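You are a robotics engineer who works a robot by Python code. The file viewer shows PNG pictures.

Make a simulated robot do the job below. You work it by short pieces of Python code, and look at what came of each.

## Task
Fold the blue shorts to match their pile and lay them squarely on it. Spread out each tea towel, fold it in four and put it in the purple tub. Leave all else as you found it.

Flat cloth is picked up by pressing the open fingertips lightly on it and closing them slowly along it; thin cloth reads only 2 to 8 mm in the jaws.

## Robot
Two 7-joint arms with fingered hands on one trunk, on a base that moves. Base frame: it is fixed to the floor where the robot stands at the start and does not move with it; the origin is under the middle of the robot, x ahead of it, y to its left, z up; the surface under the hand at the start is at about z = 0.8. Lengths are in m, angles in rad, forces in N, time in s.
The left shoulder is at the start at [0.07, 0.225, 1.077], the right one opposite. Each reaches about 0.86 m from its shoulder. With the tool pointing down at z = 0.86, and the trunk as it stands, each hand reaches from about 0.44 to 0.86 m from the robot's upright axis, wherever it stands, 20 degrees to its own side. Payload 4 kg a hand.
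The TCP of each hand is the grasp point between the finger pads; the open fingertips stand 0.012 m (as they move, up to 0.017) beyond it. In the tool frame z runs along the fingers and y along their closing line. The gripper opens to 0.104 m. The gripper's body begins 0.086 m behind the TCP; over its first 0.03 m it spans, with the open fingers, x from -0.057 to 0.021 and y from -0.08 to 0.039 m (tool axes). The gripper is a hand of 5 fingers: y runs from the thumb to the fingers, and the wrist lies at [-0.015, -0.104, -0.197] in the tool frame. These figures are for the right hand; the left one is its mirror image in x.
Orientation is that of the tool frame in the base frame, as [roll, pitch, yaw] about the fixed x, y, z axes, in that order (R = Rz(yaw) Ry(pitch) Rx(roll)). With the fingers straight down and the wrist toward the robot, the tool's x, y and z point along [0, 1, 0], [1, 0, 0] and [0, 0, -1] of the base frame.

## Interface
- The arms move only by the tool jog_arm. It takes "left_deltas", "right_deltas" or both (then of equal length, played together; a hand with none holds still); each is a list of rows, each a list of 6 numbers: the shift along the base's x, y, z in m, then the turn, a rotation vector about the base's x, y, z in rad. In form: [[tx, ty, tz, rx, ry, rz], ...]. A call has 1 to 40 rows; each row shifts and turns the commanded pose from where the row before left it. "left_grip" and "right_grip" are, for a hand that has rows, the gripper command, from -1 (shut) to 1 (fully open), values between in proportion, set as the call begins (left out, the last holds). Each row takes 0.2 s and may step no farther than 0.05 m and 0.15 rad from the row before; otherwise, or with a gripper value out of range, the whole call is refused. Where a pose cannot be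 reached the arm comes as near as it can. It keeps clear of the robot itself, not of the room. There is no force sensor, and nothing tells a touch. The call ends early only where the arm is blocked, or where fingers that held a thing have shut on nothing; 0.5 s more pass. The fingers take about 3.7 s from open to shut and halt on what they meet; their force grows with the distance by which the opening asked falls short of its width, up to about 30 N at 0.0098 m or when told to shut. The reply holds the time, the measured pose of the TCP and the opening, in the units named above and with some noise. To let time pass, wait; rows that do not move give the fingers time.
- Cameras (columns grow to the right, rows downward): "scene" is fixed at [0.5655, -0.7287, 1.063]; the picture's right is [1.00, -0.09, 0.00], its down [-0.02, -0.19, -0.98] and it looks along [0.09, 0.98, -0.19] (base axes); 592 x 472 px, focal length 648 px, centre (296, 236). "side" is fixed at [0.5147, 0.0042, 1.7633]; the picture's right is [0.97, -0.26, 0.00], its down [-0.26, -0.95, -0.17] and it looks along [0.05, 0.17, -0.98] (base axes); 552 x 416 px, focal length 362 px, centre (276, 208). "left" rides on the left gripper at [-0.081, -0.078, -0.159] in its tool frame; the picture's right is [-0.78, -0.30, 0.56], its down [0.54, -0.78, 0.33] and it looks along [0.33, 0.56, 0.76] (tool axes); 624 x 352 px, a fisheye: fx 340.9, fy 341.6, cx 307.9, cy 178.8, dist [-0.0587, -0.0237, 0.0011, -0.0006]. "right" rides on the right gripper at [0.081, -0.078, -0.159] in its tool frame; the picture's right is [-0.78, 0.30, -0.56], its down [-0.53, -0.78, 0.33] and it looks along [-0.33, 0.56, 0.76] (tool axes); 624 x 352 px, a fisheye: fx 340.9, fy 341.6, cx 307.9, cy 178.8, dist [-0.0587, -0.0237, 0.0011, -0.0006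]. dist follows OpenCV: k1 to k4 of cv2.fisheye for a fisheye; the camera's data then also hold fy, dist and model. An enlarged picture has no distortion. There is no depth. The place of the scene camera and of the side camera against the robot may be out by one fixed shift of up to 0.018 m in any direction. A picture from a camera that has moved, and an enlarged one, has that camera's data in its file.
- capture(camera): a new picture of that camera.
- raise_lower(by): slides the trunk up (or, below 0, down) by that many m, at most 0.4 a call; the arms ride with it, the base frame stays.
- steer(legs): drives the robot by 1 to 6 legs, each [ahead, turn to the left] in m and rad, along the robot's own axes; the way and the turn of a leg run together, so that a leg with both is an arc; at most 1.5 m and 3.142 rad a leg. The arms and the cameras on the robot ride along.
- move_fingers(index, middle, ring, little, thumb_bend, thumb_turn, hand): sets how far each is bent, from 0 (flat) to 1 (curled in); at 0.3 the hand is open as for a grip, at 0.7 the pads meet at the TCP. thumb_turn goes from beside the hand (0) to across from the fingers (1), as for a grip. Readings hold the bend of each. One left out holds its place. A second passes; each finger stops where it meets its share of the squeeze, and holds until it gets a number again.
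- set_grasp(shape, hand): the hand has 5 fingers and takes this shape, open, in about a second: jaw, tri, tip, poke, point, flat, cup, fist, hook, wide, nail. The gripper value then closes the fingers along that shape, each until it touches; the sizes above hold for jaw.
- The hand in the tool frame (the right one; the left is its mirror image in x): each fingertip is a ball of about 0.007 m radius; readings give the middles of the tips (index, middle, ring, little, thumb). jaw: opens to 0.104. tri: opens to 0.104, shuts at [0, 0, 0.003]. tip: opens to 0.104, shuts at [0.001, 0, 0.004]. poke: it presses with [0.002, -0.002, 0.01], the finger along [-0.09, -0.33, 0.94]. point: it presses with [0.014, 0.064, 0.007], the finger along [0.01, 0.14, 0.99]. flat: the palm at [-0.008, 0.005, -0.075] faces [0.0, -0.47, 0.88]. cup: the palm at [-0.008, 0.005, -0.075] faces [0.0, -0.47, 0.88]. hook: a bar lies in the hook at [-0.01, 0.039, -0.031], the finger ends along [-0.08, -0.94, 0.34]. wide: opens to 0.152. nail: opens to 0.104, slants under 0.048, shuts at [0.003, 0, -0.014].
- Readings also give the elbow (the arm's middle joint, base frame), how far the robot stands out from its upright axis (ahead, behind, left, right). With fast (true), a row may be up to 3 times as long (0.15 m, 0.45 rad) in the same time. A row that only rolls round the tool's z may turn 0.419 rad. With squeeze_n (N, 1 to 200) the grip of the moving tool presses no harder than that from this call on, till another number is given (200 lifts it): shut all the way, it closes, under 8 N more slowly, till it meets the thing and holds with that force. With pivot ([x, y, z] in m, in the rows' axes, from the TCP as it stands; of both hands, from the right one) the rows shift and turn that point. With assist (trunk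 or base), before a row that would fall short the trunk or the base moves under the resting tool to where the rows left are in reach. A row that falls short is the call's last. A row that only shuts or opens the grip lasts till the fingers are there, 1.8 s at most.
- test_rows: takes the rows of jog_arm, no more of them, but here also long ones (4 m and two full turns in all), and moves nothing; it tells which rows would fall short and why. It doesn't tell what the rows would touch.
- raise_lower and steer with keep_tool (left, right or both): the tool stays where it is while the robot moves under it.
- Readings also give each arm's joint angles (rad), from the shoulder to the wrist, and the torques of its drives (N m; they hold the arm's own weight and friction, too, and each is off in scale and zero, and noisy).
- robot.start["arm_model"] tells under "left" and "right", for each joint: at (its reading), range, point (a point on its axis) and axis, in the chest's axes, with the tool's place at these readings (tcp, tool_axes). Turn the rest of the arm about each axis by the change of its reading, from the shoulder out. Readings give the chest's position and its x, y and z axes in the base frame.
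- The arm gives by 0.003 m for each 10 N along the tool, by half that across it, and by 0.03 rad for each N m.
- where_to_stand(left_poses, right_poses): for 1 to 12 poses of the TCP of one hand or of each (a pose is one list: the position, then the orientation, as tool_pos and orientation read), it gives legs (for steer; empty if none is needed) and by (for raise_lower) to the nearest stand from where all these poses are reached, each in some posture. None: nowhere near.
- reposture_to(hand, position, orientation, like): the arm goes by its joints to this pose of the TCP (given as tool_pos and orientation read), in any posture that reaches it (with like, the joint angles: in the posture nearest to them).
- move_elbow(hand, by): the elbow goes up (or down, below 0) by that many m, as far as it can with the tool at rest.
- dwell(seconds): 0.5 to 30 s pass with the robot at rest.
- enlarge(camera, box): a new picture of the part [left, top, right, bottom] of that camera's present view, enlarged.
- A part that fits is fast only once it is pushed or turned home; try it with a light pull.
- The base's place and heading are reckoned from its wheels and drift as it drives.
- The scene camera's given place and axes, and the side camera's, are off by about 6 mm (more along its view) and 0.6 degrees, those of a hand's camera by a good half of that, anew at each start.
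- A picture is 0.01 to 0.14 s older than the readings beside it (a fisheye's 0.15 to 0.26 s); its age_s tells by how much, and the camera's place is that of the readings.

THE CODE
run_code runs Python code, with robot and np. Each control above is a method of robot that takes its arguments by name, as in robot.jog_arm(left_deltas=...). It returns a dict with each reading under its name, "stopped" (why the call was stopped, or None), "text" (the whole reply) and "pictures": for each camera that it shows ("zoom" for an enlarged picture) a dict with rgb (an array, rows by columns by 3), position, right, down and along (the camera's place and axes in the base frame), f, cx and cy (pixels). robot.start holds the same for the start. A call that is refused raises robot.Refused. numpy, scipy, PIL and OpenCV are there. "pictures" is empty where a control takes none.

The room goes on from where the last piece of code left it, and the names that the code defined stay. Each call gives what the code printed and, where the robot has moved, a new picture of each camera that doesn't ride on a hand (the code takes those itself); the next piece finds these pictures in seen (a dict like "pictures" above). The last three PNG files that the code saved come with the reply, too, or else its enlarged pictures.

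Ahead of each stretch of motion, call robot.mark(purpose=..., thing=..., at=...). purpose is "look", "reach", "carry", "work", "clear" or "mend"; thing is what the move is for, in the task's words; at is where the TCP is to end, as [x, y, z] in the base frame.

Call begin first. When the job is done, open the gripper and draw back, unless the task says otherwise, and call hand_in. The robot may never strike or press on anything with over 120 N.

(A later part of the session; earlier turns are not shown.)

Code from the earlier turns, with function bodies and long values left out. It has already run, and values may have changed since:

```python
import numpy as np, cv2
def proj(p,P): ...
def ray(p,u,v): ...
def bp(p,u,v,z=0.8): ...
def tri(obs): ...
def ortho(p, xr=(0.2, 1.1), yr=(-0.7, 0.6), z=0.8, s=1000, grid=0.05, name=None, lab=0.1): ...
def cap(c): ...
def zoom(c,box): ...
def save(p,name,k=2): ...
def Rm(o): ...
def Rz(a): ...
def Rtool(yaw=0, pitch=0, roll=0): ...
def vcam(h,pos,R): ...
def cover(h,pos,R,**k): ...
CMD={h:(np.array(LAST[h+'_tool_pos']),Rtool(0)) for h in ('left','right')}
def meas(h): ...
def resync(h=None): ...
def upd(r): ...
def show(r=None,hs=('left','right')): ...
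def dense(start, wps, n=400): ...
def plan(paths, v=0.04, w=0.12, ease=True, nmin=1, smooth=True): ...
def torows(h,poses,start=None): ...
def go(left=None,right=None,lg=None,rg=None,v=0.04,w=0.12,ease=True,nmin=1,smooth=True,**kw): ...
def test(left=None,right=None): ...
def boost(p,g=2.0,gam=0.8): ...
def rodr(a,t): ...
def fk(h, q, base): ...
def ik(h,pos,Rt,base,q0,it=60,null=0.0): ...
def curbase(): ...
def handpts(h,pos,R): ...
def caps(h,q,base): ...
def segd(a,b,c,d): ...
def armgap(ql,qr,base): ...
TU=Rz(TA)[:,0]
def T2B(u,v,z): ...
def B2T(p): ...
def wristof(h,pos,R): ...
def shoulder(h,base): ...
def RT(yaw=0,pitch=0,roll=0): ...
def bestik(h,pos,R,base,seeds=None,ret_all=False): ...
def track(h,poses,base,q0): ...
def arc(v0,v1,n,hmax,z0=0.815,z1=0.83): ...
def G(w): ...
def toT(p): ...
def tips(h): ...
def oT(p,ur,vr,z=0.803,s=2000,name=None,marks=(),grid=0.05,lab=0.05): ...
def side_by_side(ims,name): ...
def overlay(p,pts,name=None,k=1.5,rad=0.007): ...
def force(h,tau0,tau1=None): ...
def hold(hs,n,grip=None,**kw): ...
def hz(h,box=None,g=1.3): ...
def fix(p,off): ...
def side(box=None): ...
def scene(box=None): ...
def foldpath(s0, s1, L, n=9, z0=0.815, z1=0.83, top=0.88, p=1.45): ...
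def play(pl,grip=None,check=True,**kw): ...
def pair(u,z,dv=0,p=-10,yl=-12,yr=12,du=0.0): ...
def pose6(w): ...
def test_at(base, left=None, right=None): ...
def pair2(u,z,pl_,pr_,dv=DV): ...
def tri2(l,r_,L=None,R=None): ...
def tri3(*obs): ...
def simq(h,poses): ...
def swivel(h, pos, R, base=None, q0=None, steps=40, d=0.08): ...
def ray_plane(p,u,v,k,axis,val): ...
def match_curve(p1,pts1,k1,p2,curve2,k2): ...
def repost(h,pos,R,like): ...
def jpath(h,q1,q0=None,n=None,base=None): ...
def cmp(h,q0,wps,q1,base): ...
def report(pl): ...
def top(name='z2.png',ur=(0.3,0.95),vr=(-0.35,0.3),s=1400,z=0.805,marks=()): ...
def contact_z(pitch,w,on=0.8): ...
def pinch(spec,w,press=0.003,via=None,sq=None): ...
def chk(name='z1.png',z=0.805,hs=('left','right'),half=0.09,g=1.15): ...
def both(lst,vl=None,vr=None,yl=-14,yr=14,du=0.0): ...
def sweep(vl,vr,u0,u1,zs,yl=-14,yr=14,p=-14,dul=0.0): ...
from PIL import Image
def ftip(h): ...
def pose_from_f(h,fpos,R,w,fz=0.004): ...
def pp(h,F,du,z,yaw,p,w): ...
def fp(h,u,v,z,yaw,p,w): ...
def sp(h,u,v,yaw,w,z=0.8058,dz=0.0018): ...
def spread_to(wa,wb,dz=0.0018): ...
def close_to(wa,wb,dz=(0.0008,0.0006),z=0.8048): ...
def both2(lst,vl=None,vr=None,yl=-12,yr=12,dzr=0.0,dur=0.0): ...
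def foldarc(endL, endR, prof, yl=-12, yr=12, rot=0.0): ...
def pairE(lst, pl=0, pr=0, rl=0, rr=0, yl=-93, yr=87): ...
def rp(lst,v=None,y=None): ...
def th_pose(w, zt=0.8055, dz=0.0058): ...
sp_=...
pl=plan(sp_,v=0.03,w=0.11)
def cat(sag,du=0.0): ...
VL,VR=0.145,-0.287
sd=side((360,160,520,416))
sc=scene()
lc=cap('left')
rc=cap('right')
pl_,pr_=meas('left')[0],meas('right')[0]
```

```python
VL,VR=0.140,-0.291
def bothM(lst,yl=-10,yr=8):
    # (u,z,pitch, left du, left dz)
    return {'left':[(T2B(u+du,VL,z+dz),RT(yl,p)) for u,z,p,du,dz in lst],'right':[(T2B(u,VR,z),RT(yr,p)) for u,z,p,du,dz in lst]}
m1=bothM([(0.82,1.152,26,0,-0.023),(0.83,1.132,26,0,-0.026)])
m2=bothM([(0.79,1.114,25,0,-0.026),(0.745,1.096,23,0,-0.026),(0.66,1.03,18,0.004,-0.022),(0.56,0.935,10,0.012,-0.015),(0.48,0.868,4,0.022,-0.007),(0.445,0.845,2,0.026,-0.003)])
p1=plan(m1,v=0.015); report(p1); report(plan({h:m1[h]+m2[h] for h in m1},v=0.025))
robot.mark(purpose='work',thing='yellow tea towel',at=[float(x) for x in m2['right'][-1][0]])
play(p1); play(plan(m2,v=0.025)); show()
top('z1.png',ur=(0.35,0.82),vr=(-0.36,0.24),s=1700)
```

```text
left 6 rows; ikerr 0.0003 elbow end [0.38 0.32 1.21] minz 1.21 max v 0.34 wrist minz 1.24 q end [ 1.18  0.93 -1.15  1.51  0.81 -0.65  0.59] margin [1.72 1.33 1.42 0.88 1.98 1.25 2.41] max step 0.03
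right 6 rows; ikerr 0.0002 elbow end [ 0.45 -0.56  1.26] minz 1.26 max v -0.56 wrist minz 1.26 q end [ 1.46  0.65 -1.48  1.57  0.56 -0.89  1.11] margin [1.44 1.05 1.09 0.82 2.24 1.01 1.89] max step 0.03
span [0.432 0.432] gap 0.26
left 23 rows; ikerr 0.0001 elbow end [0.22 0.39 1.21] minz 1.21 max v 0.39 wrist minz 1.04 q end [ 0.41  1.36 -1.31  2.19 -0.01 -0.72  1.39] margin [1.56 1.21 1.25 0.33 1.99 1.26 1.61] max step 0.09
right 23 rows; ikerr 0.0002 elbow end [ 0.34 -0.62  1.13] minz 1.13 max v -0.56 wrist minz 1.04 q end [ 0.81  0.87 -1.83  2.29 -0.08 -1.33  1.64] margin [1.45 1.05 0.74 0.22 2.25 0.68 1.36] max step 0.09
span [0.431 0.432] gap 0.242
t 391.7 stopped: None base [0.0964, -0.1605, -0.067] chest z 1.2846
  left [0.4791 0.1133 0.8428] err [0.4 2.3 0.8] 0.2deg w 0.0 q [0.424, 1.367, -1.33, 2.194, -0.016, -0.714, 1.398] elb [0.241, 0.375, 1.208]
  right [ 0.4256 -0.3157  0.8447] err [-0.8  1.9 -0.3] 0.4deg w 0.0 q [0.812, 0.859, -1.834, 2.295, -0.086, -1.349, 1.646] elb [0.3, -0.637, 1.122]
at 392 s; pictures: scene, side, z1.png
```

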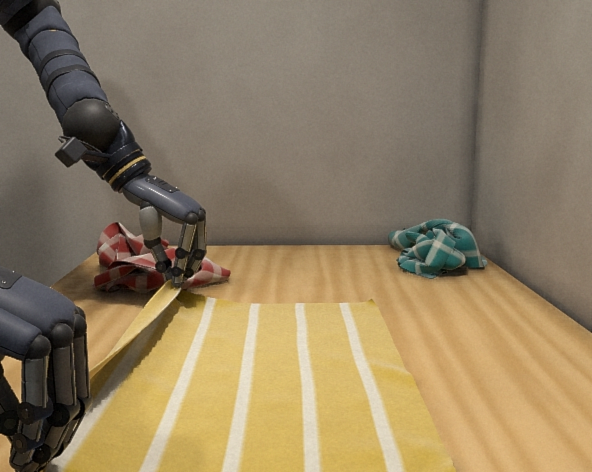

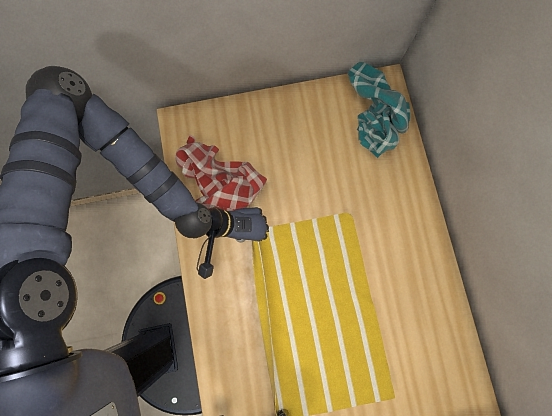

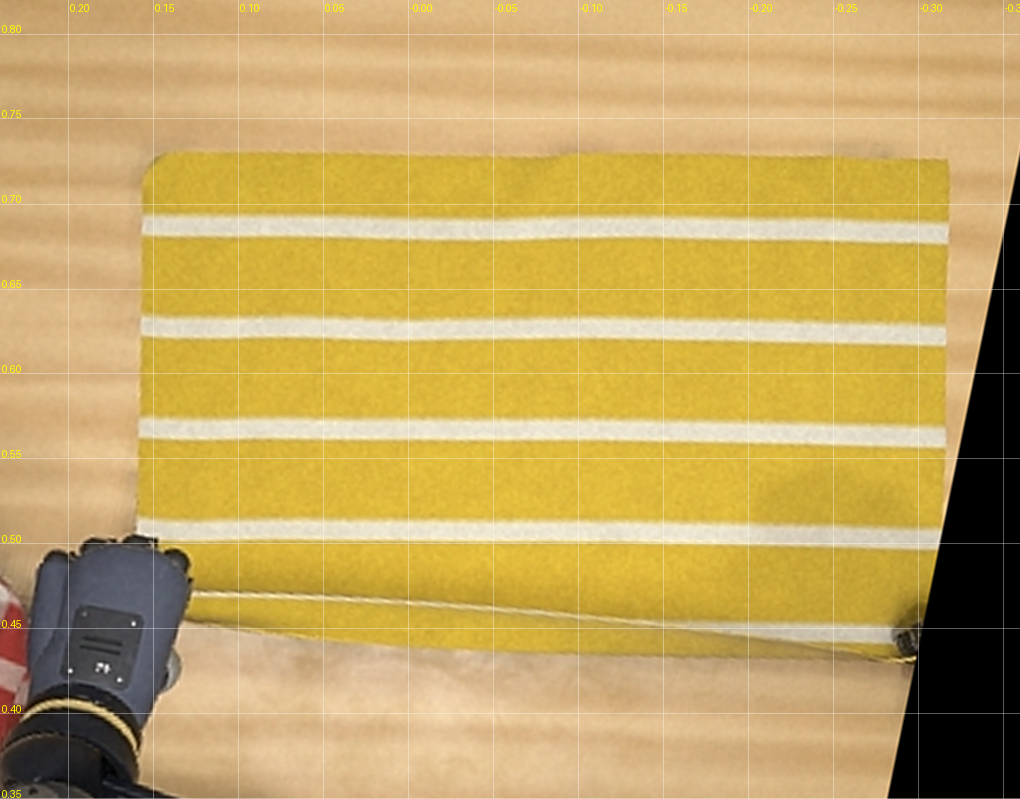

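```python
def arcM(hinge,rl,rr,vl1,vr1,angs=(50,90,125,152),pits=(-2,-8,-13,-18),k=0.9,yl=-10,yr=8):
    out={}
    for h,r,v1,y in (('left',rl,vl1,yl),('right',rr,vr1,yr)):
        v0=B2T(CMD[h][0])[1]; hg=hinge[h]
        out[h]=[(T2B(hg-r*np.cos(np.radians(a)),v0+(v1-v0)*a/160,0.812+k*r*np.sin(np.radians(a))),RT(y,p)) for a,p in zip(angs,pits)]
    return out
f1=arcM({'left':0.564,'right':0.561},0.121,0.149,0.136,-0.295)
f1['left'].append((T2B(0.683,0.136,0.834),RT(-10,-20))); f1['right'].append((T2B(0.707,-0.295,0.836),RT(8,-20)))
pl=plan(f1,v=0.025); report(pl)
robot.mark(purpose='work',thing='yellow tea towel',at=[float(x) for x in f1['right'][-1][0]])
play(pl); show()
top('z1.png',ur=(0.5,0.82),vr=(-0.36,0.24),s=1800)
chk('z2.png',half=0.07,z=0.803)
s=scene((200,230,500,472)); Image.fromarray(s['rgb']).resize((1184,944)).save('z3.png')
```

```text
left 16 rows; ikerr 0.0002 elbow end [0.39 0.28 1.14] minz 1.14 max v 0.39 wrist minz 1.05 q end [ 0.95  0.76 -1.27  1.28  1.07 -1.03  0.37] margin [1.6  1.15 1.24 0.23 1.79 0.95 1.64] max step 0.16
right 16 rows; ikerr 0.0003 elbow end [ 0.46 -0.5   1.16] minz 1.13 max v -0.5 wrist minz 1.05 q end [ 1.16  0.44 -1.59  1.17  1.09 -1.01  0.72] margin [1.73 0.85 0.75 0.1  1.77 0.61 1.38] max step 0.15
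span [0.432 0.432] gap 0.221
t 395.5 stopped: None base [0.0964, -0.1605, -0.067] chest z 1.284
  left [0.6898 0.0959 0.8343] err [-0.2  1.8  0.3] 0.4deg w 0.0 q [0.937, 0.764, -1.25, 1.281, 1.073, -1.037, 0.365] elb [0.401, 0.26, 1.14]
  right [ 0.6863 -0.3358  0.8357] err [-1.4  1.8 -0.3] 0.2deg w 0.0 q [1.141, 0.445, -1.564, 1.176, 1.07, -1.028, 0.721] elb [0.422, -0.531, 1.157]
at 395 s; pictures: scene, side, z1.png, z2.png, z3.png
```

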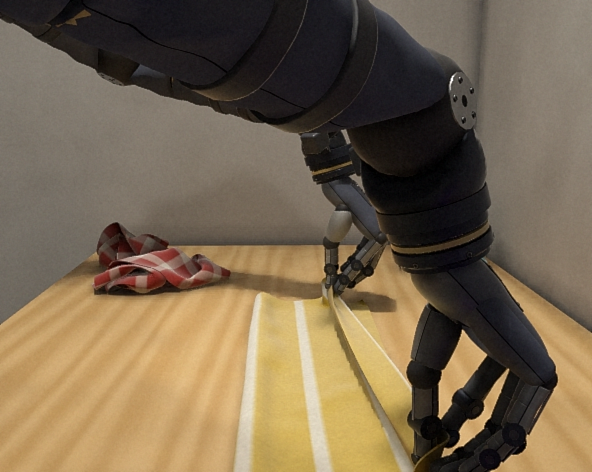

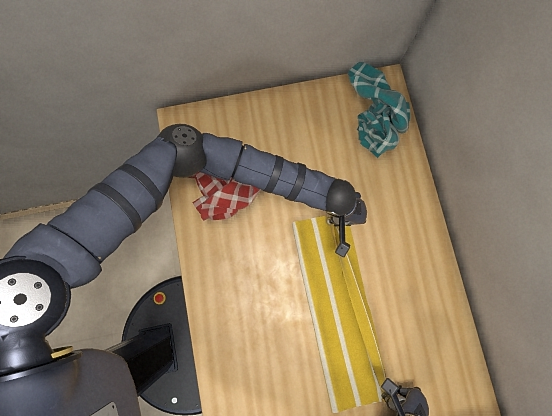

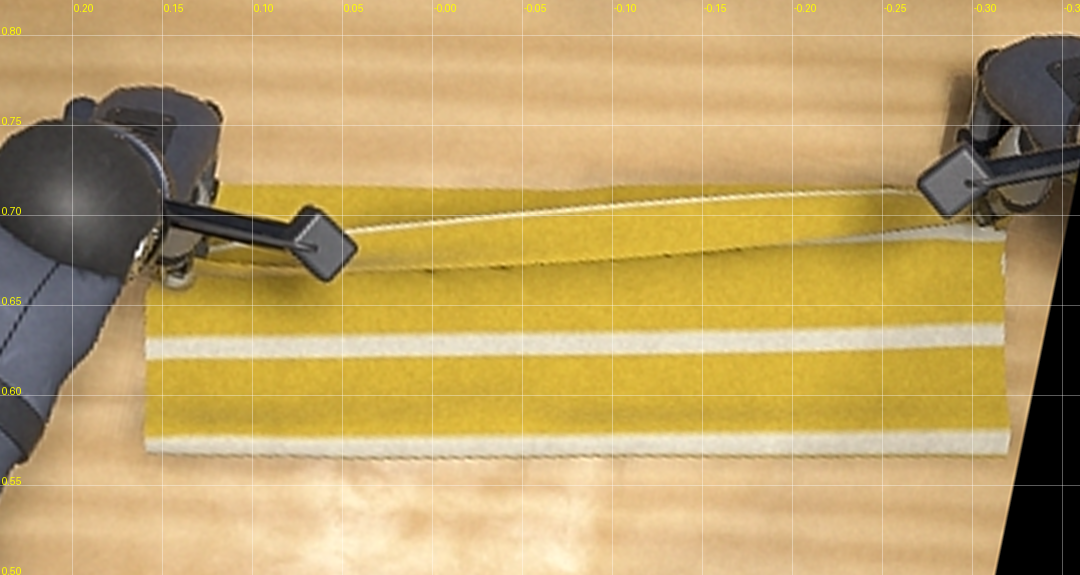

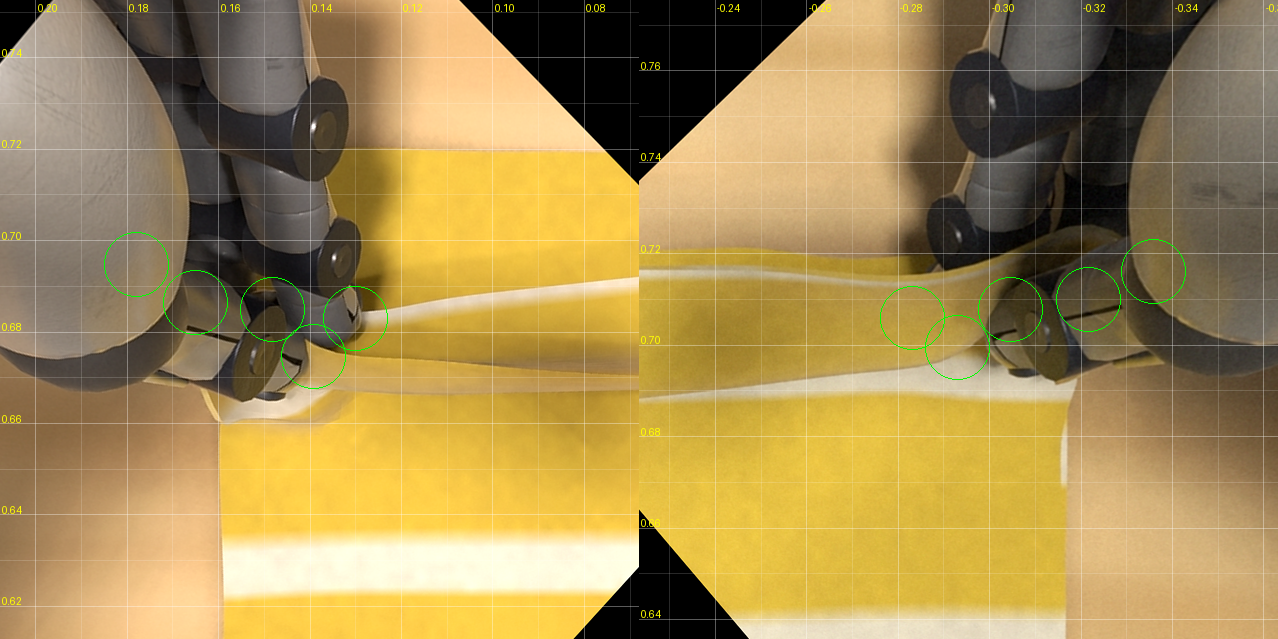

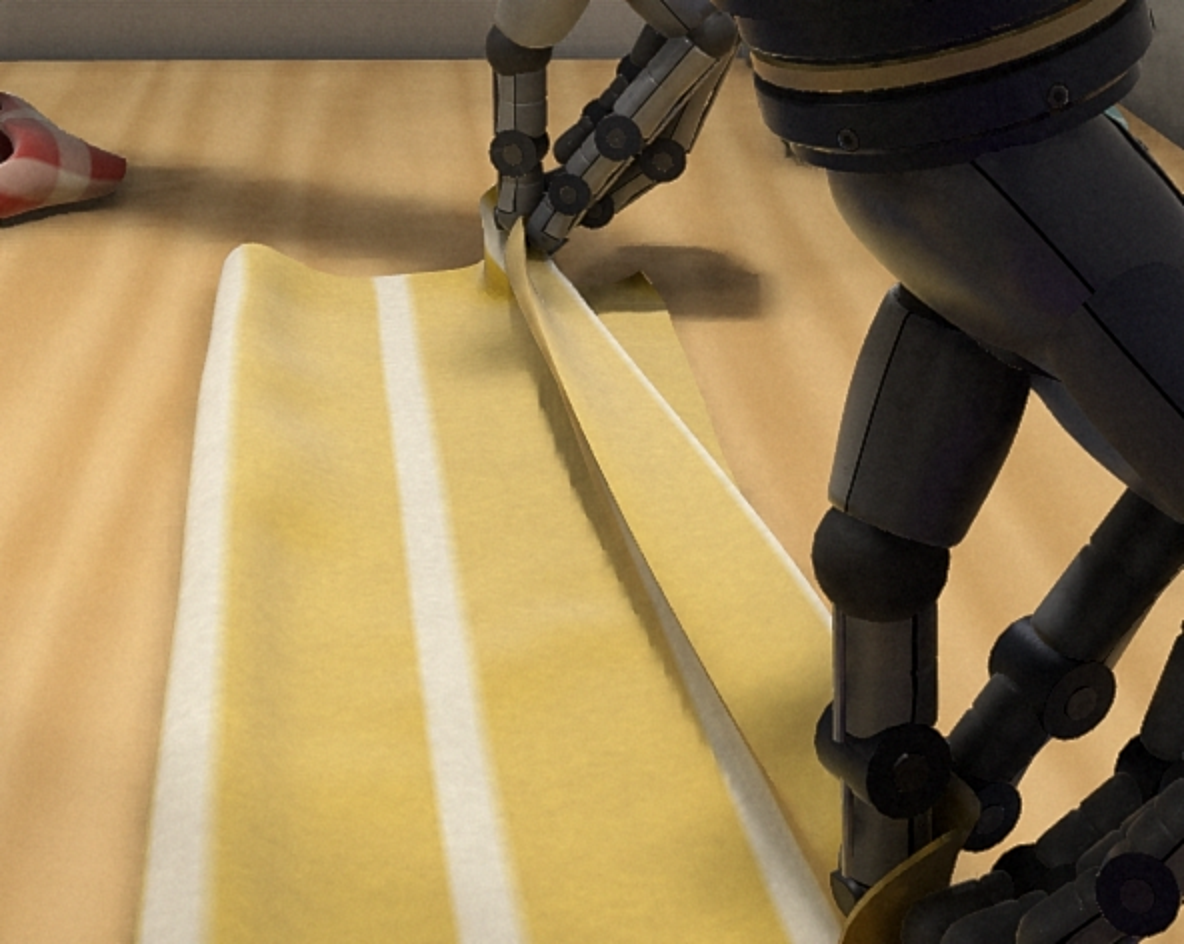

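```python
def pth(lst,v,y): return [(T2B(u,v,z),RT(y,p)) for u,z,p in lst]
b1={'left':pth([(0.64,0.875,-15),(0.585,0.895,-9),(0.525,0.885,-4)],0.137,-10),'right':pth([(0.655,0.888,-15),(0.585,0.915,-9),(0.515,0.903,-4)],-0.294,8)}
b2={'left':pth([(0.565,0.90,-8),(0.62,0.882,-14),(0.655,0.85,-19),(0.664,0.832,-20)],0.137,-10),'right':pth([(0.567,0.922,-8),(0.632,0.898,-14),(0.675,0.857,-19),(0.686,0.834,-20)],-0.294,8)}
robot.mark(purpose='mend',thing='yellow tea towel',at=[float(x) for x in b2['right'][-1][0]])
play(plan(b1,v=0.025)); 
top('z3.png',ur=(0.45,0.82),vr=(-0.36,0.24),s=1500)
play(plan(b2,v=0.025)); show()
top('z1.png',ur=(0.5,0.82),vr=(-0.36,0.24),s=1800)
chk('z2.png',half=0.07,z=0.803)
```

```text
t 400.9 stopped: None base [0.0964, -0.1605, -0.067] chest z 1.2846
  left [0.6713 0.0986 0.8318] err [ 0.2  2.4 -0.2] 0.3deg w 0.0 q [0.916, 0.815, -1.267, 1.365, 1.054, -1.023, 0.419] elb [0.389, 0.273, 1.143]
  right [ 0.6653 -0.3331  0.8334] err [-1.5  2.2 -0.6] 0.2deg w 0.0 q [1.138, 0.487, -1.595, 1.281, 1.033, -1.035, 0.805] elb [0.416, -0.544, 1.158]
at 401 s; pictures: scene, side, z3.png, z1.png, z2.png
```

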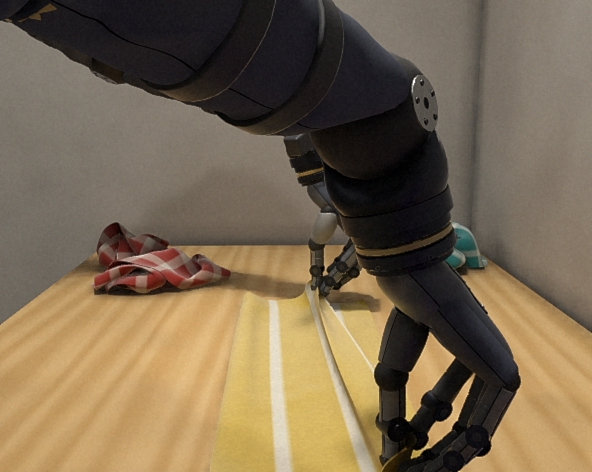

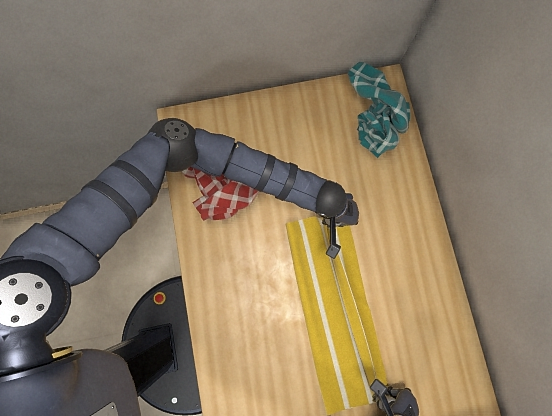

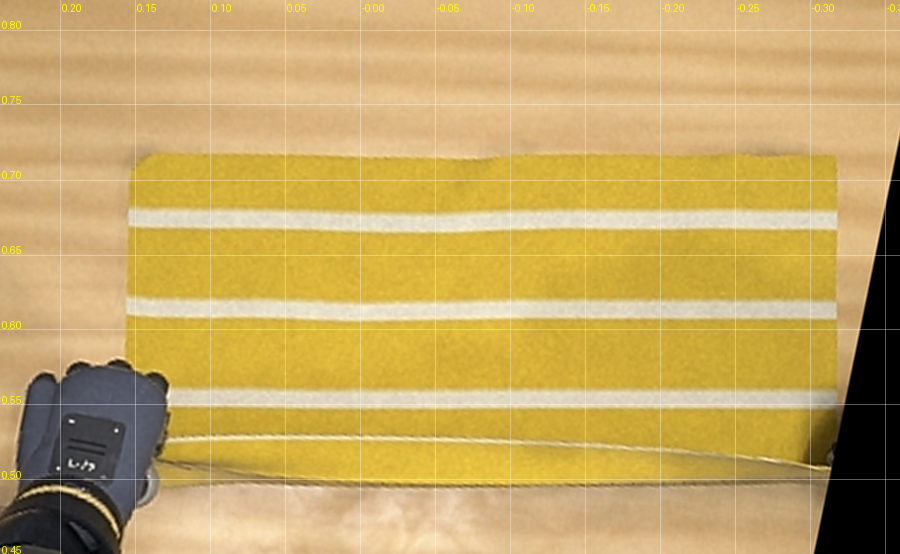

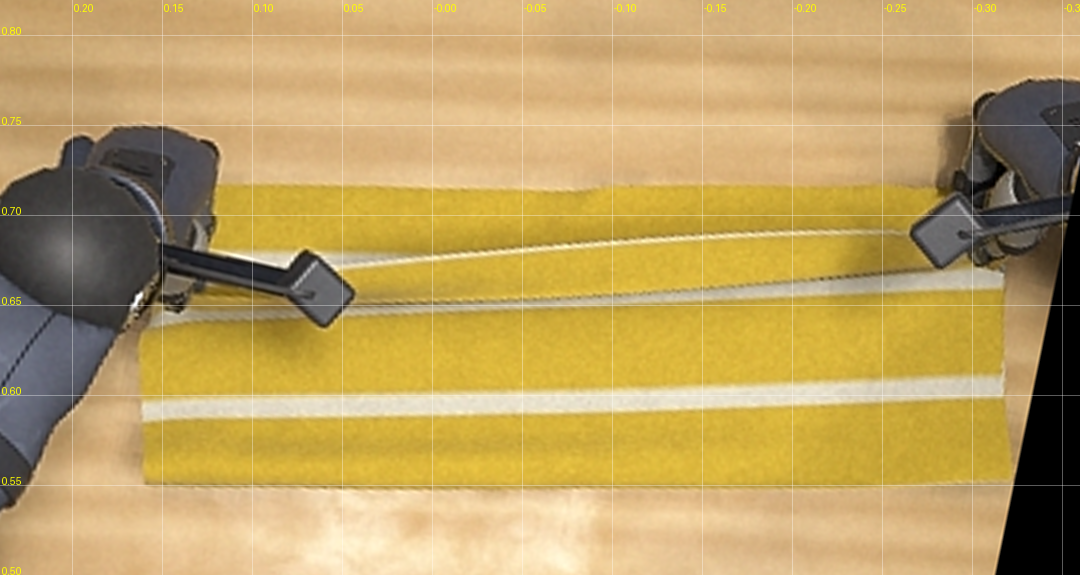

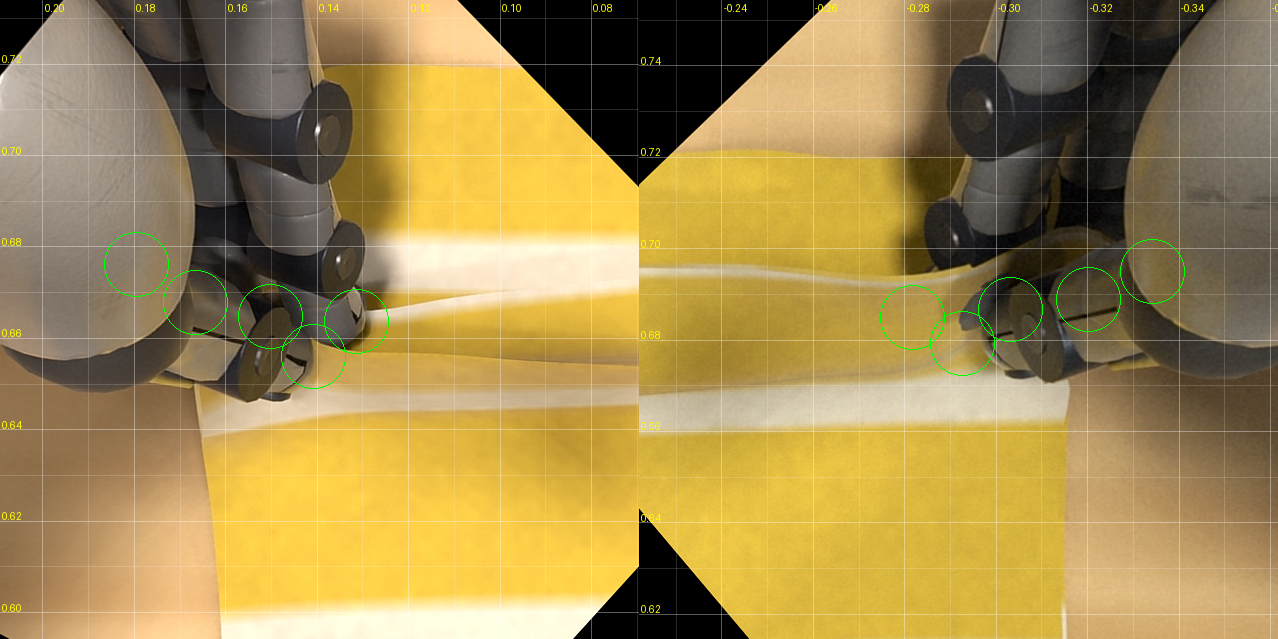

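```python
RLf,RRf=RT(-10,-21),RT(8,-21)
go(left=[(T2B(0.679,0.136,0.824),RLf)],right=[(T2B(0.691,-0.294,0.824),RRf)],v=0.01)
robot.mark(purpose='clear',thing='yellow tea towel',at=[float(x) for x in T2B(0.68,0.136,0.87)])
go(left=[(T2B(0.688,0.136,0.833),RLf)],right=[(T2B(0.696,-0.294,0.833),RRf)],lg=G(0.05),rg=G(0.05),nmin=8,ease=False)
side_by_side([hz('left',(200,130,420,350),1.1),hz('right',(204,130,424,350),1.1)],'z2.png')
go(left=[(T2B(0.686,0.136,0.872),RT(-12,-16))],right=[(T2B(0.694,-0.294,0.872),RT(10,-16))],v=0.02)
show()
top('z1.png',ur=(0.5,0.82),vr=(-0.36,0.24),s=1800)
s=scene((200,230,500,472)); Image.fromarray(s['rgb']).resize((1184,944)).save('z3.png')
```

```text
t 405.5 stopped: None base [0.0964, -0.1605, -0.067] chest z 1.2855
  left [0.693  0.0952 0.8716] err [-0.   1.3 -0.4] 0.2deg w 0.0506 q [0.96, 0.834, -1.229, 1.407, 1.056, -1.042, 0.382] elb [0.392, 0.278, 1.156]
  right [ 0.674  -0.3341  0.871 ] err [-0.8  1.7 -1. ] 0.3deg w 0.0496 q [1.19, 0.543, -1.59, 1.389, 1.007, -1.038, 0.824] elb [0.413, -0.56, 1.177]
at 405 s; pictures: scene, side, z2.png, z1.png, z3.png
```

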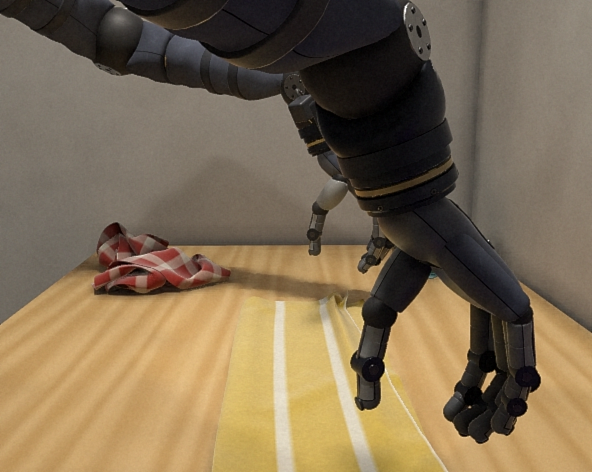

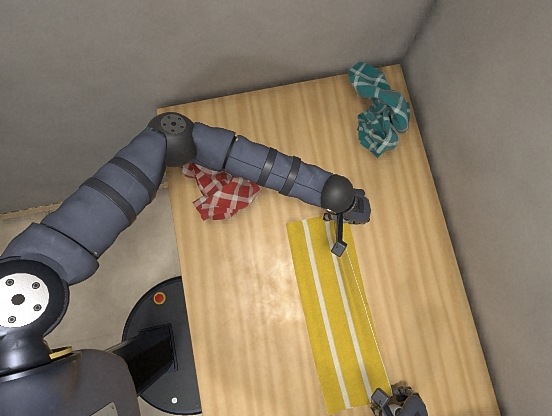

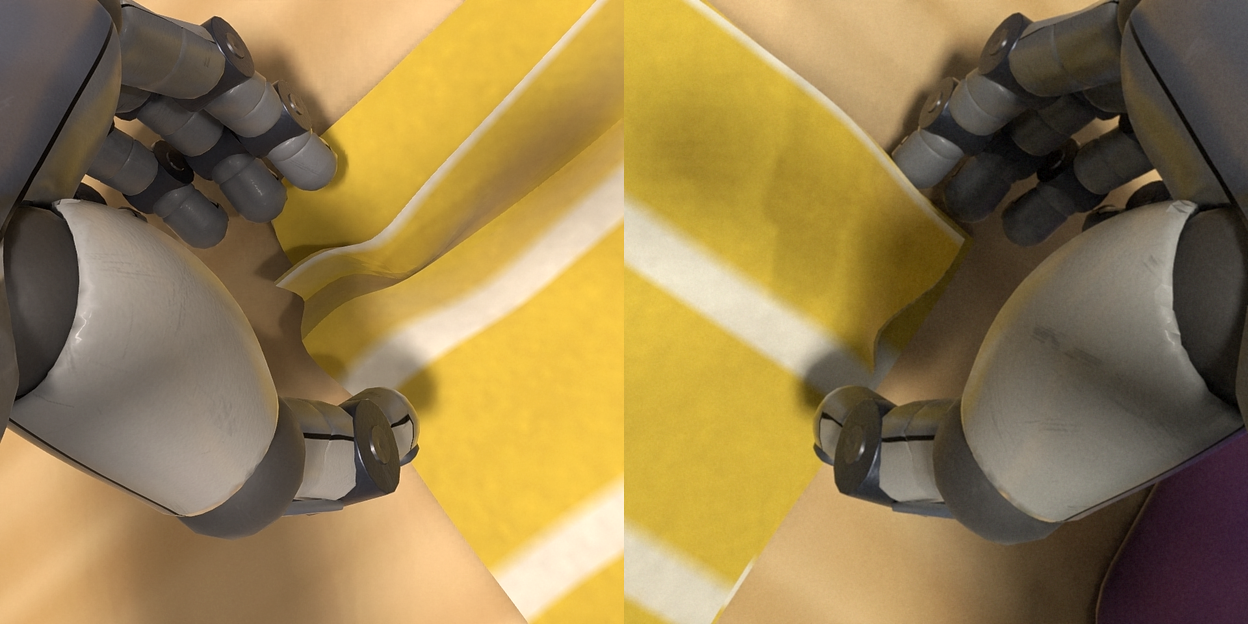

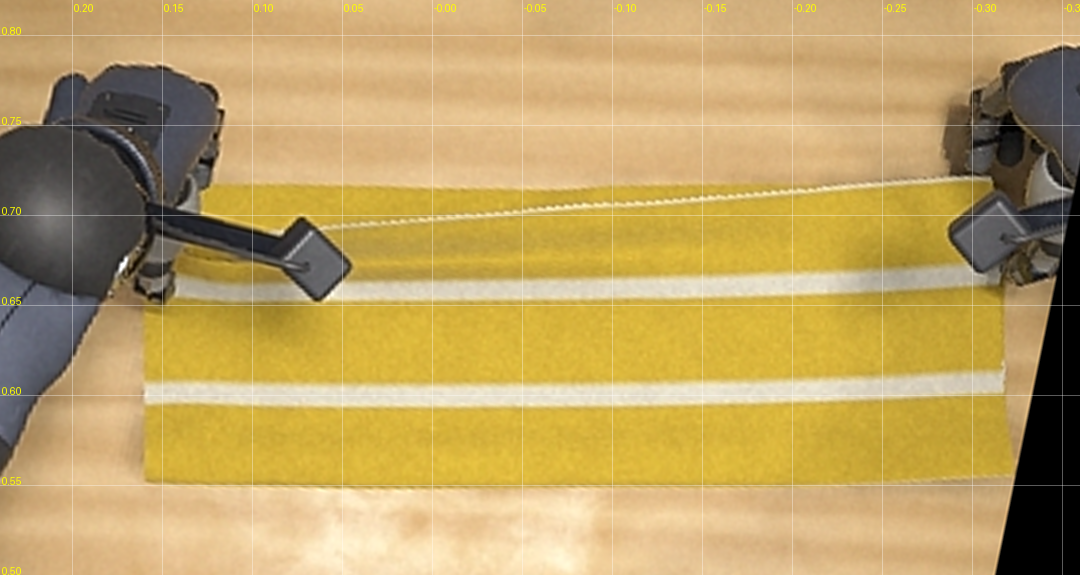

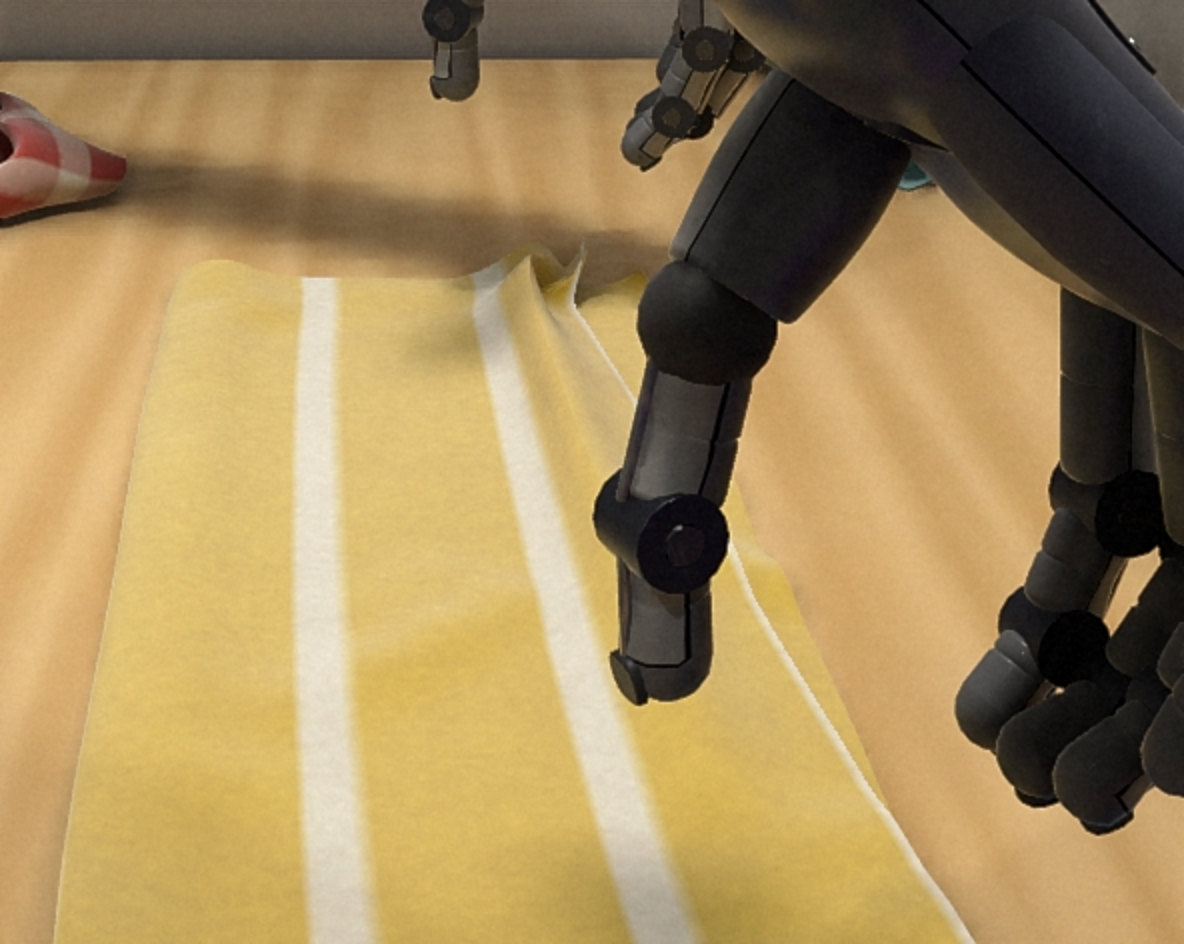

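```python
uM,vM=0.631,-0.0715
ap={'left':[(T2B(0.675,0.15,0.93),RT(-25,-5)),(T2B(0.66,0.17,1.0),RT(-40,8))],
    'right':[(T2B(0.665,-0.19,0.895),RT(50,-7)),(T2B(uM,vM,0.852),RT(90,1))]}
pl=plan(ap,v=0.035,w=0.13); report(pl)
TV_=-0.578
rest=[(T2B(uM,vM,0.812),RT(90,1)),(T2B(uM,vM,0.95),RT(88,3)),(T2B(0.65,-0.10,1.08),RT(72,10)),(T2B(0.73,-0.32,1.15),RT(35,20)),(T2B(0.84,-0.52,1.14),RT(5,27)),(T2B(0.895,TV_,1.08),RT(0,30))]+rp([(0.905,1.04,30),(0.875,1.015,28),(0.83,0.975,24),(0.77,0.90,15),(0.715,0.84,5)],v=TV_,y=0)
report(plan({'right':ap['right']+rest}))
robot.mark(purpose='reach',thing='yellow tea towel',at=[float(x) for x in T2B(uM,vM,0.812)])
play(pl); show()
top('z1.png',ur=(0.5,0.82),vr=(-0.36,0.24),s=1800,marks=[B2T(t) for t in tips('right')])
chk('z2.png',hs=('right',),half=0.11,z=0.805)
```

```text
left 12 rows; ikerr 0.0001 elbow end [0.28 0.38 1.22] minz 1.16 max v 0.38 wrist minz 1.09 q end [ 0.9   1.24 -1.06  1.71  1.64 -0.72 -0.41] margin [2.01 1.25 1.34 0.8  1.23 0.98 2.59] max step 0.12
right 12 rows; ikerr 0.0003 elbow end [ 0.47 -0.42  1.13] minz 1.13 max v -0.42 wrist minz 1.05 q end [ 1.09  0.17 -1.55  1.12  1.66 -0.8  -0.84] margin [1.75 0.58 0.95 1.03 1.21 0.99 2.17] max step 0.22
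span [0.285 0.421] gap 0.171
right 44 rows; ikerr 0.0003 elbow end [ 0.33 -0.65  1.17] minz 1.12 max v -0.41 wrist minz 1.03 q end [ 0.92  1.03 -1.42  1.29  0.87 -0.42  0.66] margin [1.49 0.55 0.95 0.7  1.2  0.98 2.11] max step 0.23
t 408.9 stopped: None base [0.0964, -0.1605, -0.067] chest z 1.2847
  left [0.6689 0.131  1.0001] err [-0.2  1.6  0.1] 0.1deg w 0.0506 q [0.901, 1.243, -1.059, 1.709, 1.648, -0.723, -0.421] elb [0.303, 0.359, 1.216]
  right [ 0.6255 -0.1085  0.8513] err [ 0.   1.4 -0.7] 0.4deg w 0.0496 q [1.089, 0.171, -1.548, 1.117, 1.649, -0.798, -0.824] elb [0.44, -0.445, 1.133]
at 409 s; pictures: scene, side, z1.png, z2.png
```

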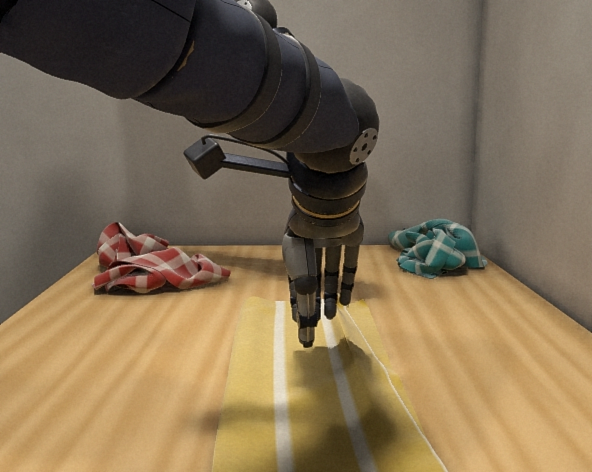

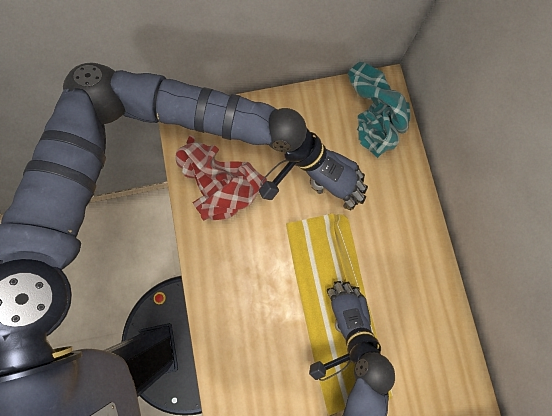

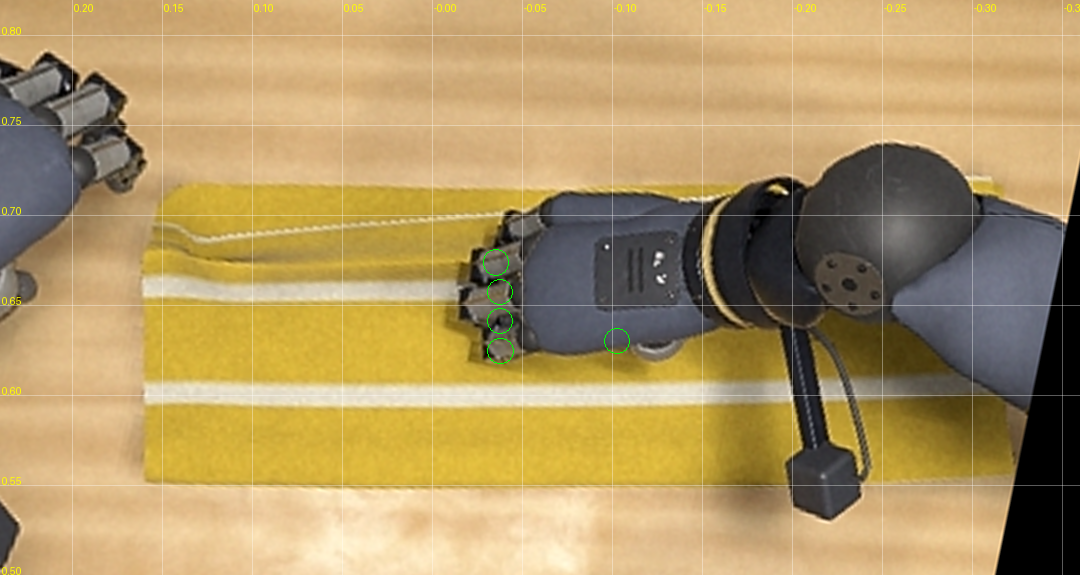

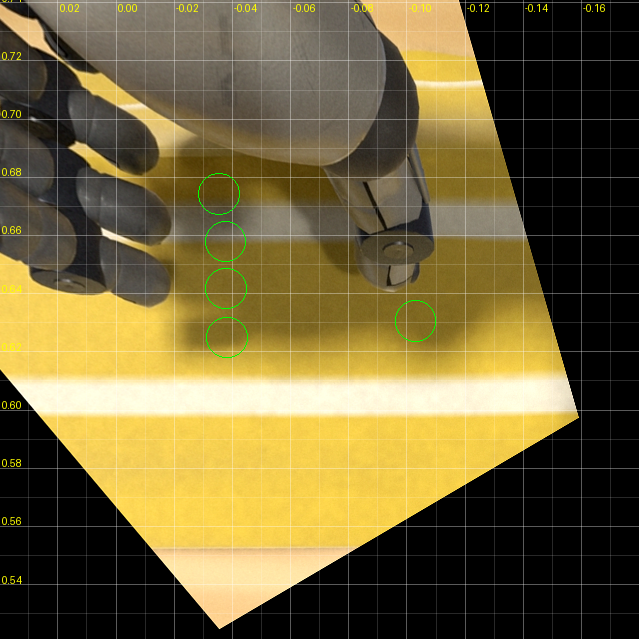

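```python
uM=0.634; R=RT(90,1)
go(right=[(T2B(uM,vM,0.828),R),(T2B(uM,vM,0.8115),R)],v=0.015)
print(round(float(meas('right')[0][2]-CMD['right'][0][2])*1000,1), np.round([B2T(t) for t in tips('right')],4).tolist())
play({'right':[(T2B(uM,vM,0.8115),R)]},{'right':-1},check=False,squeeze_n=18)
print(round(float(meas('right')[0][2]-CMD['right'][0][2])*1000,1), np.round([B2T(t) for t in tips('right')],4).tolist())
top('z1.png',ur=(0.5,0.82),vr=(-0.36,0.24),s=1800,marks=[B2T(t) for t in tips('right')])
lc=cap('left')
side_by_side([hz('right',(184,110,424,350),1.1),overlay(lc,[],k=1.3)],'z2.png')
```

```text
2.0 [[0.6276, -0.0374, 0.8098], [0.6444, -0.037, 0.8105], [0.6606, -0.0368, 0.8135], [0.6769, -0.0346, 0.8261], [0.6335, -0.1031, 0.8091]]
1.9 [[0.6279, -0.072, 0.8104], [0.6434, -0.0699, 0.81], [0.661, -0.0698, 0.8124], [0.6772, -0.068, 0.825], [0.6325, -0.088, 0.8107]]
at 413 s; pictures: scene, side, z1.png, z2.png
```

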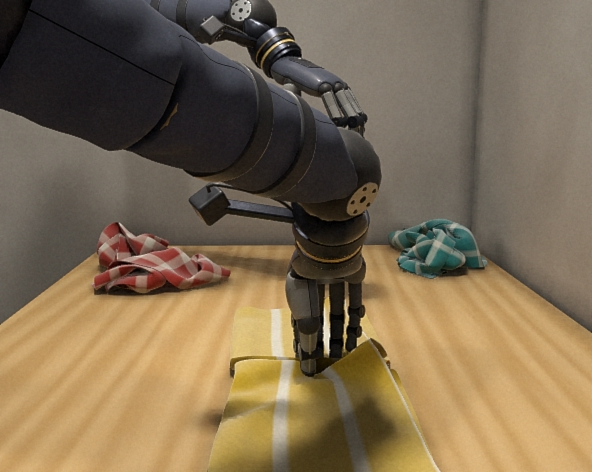

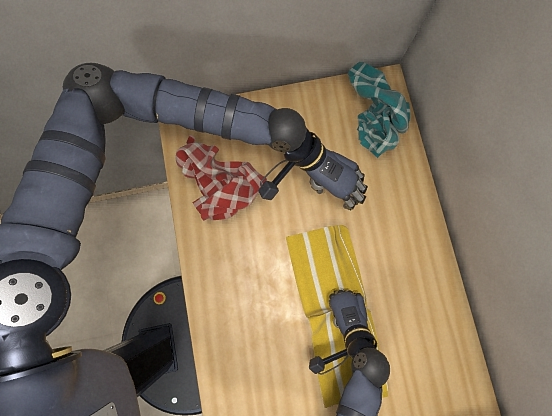

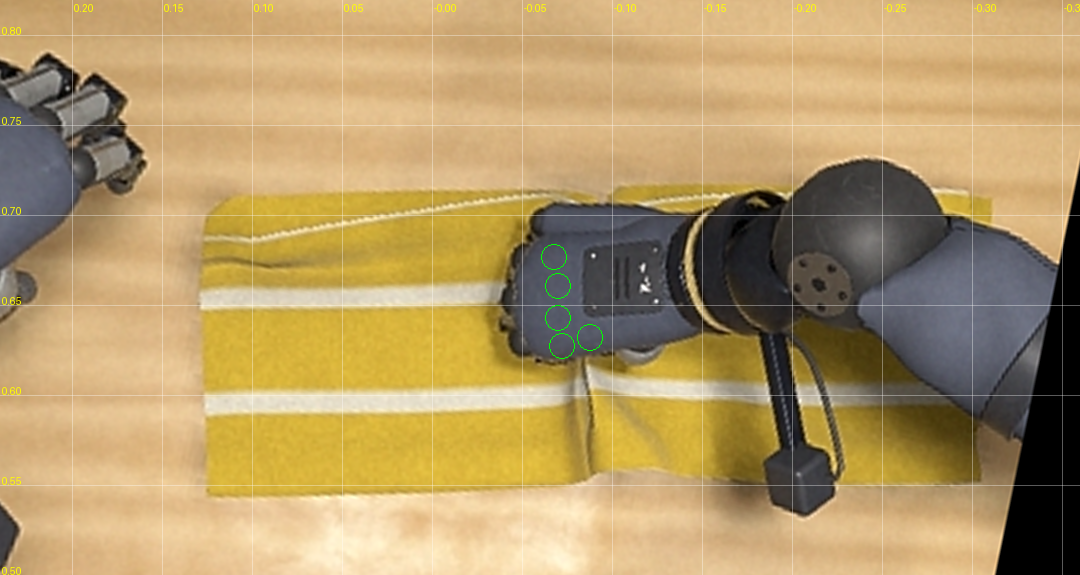

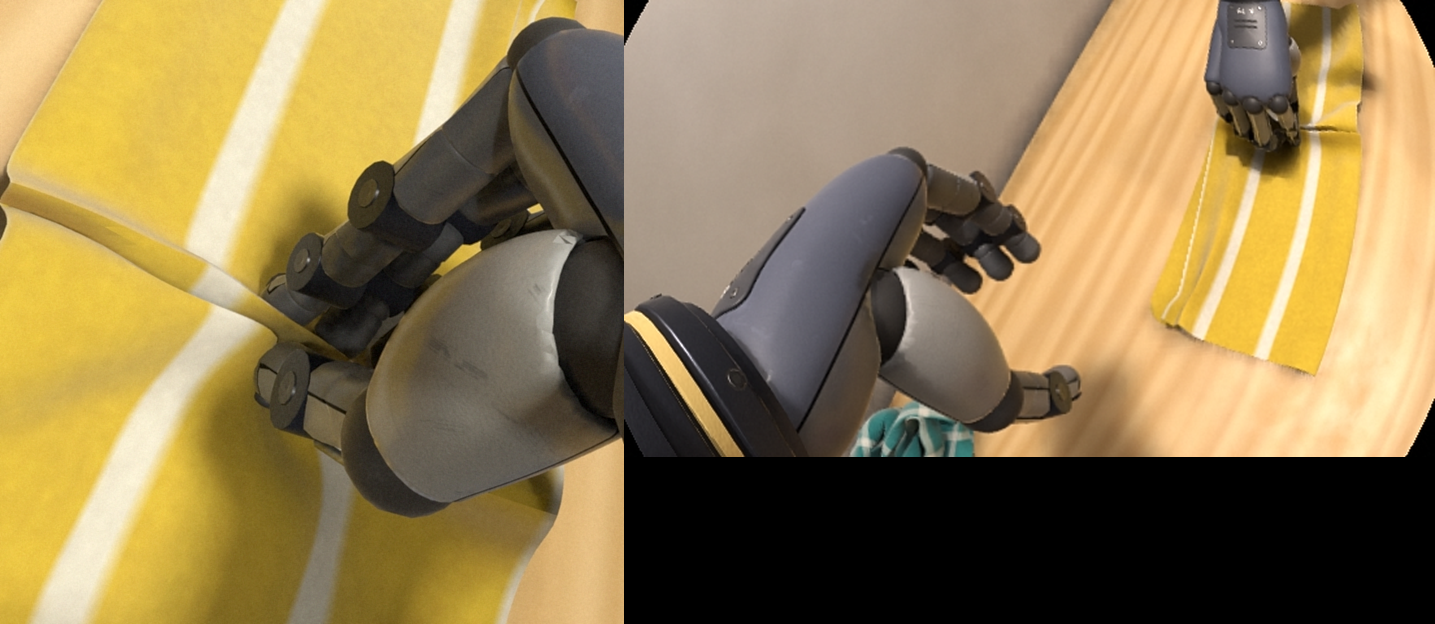

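```python
up={'right':[(T2B(uM,vM-0.005,0.90),RT(90,1)),(T2B(0.638,-0.085,1.0),RT(86,3)),(T2B(0.65,-0.11,1.09),RT(75,8))]}
robot.mark(purpose='work',thing='yellow tea towel',at=[float(x) for x in up['right'][-1][0]])
play(plan(up,v=0.03)); show(hs=('right',))
sc=scene((200,60,480,360)); Image.fromarray(sc['rgb']).resize((1184,944)).save('z3.png')
side_by_side([overlay(boost(cap('left'),1.1,1.0),[],k=1.0),overlay(boost(cap('right'),1.1,1.0),[],k=1.0)],'z1.png')
```

```text
t 416.5 stopped: None base [0.0964, -0.1605, -0.067] chest z 1.2841
  right [ 0.6409 -0.1475  1.0888] err [-1.2  2.  -1.2] 0.2deg w 0.0 q [1.428, 0.457, -1.417, 1.6, 1.609, -0.894, -0.234] elb [0.445, -0.537, 1.244]
at 417 s; pictures: scene, side, z3.png, z1.png
```

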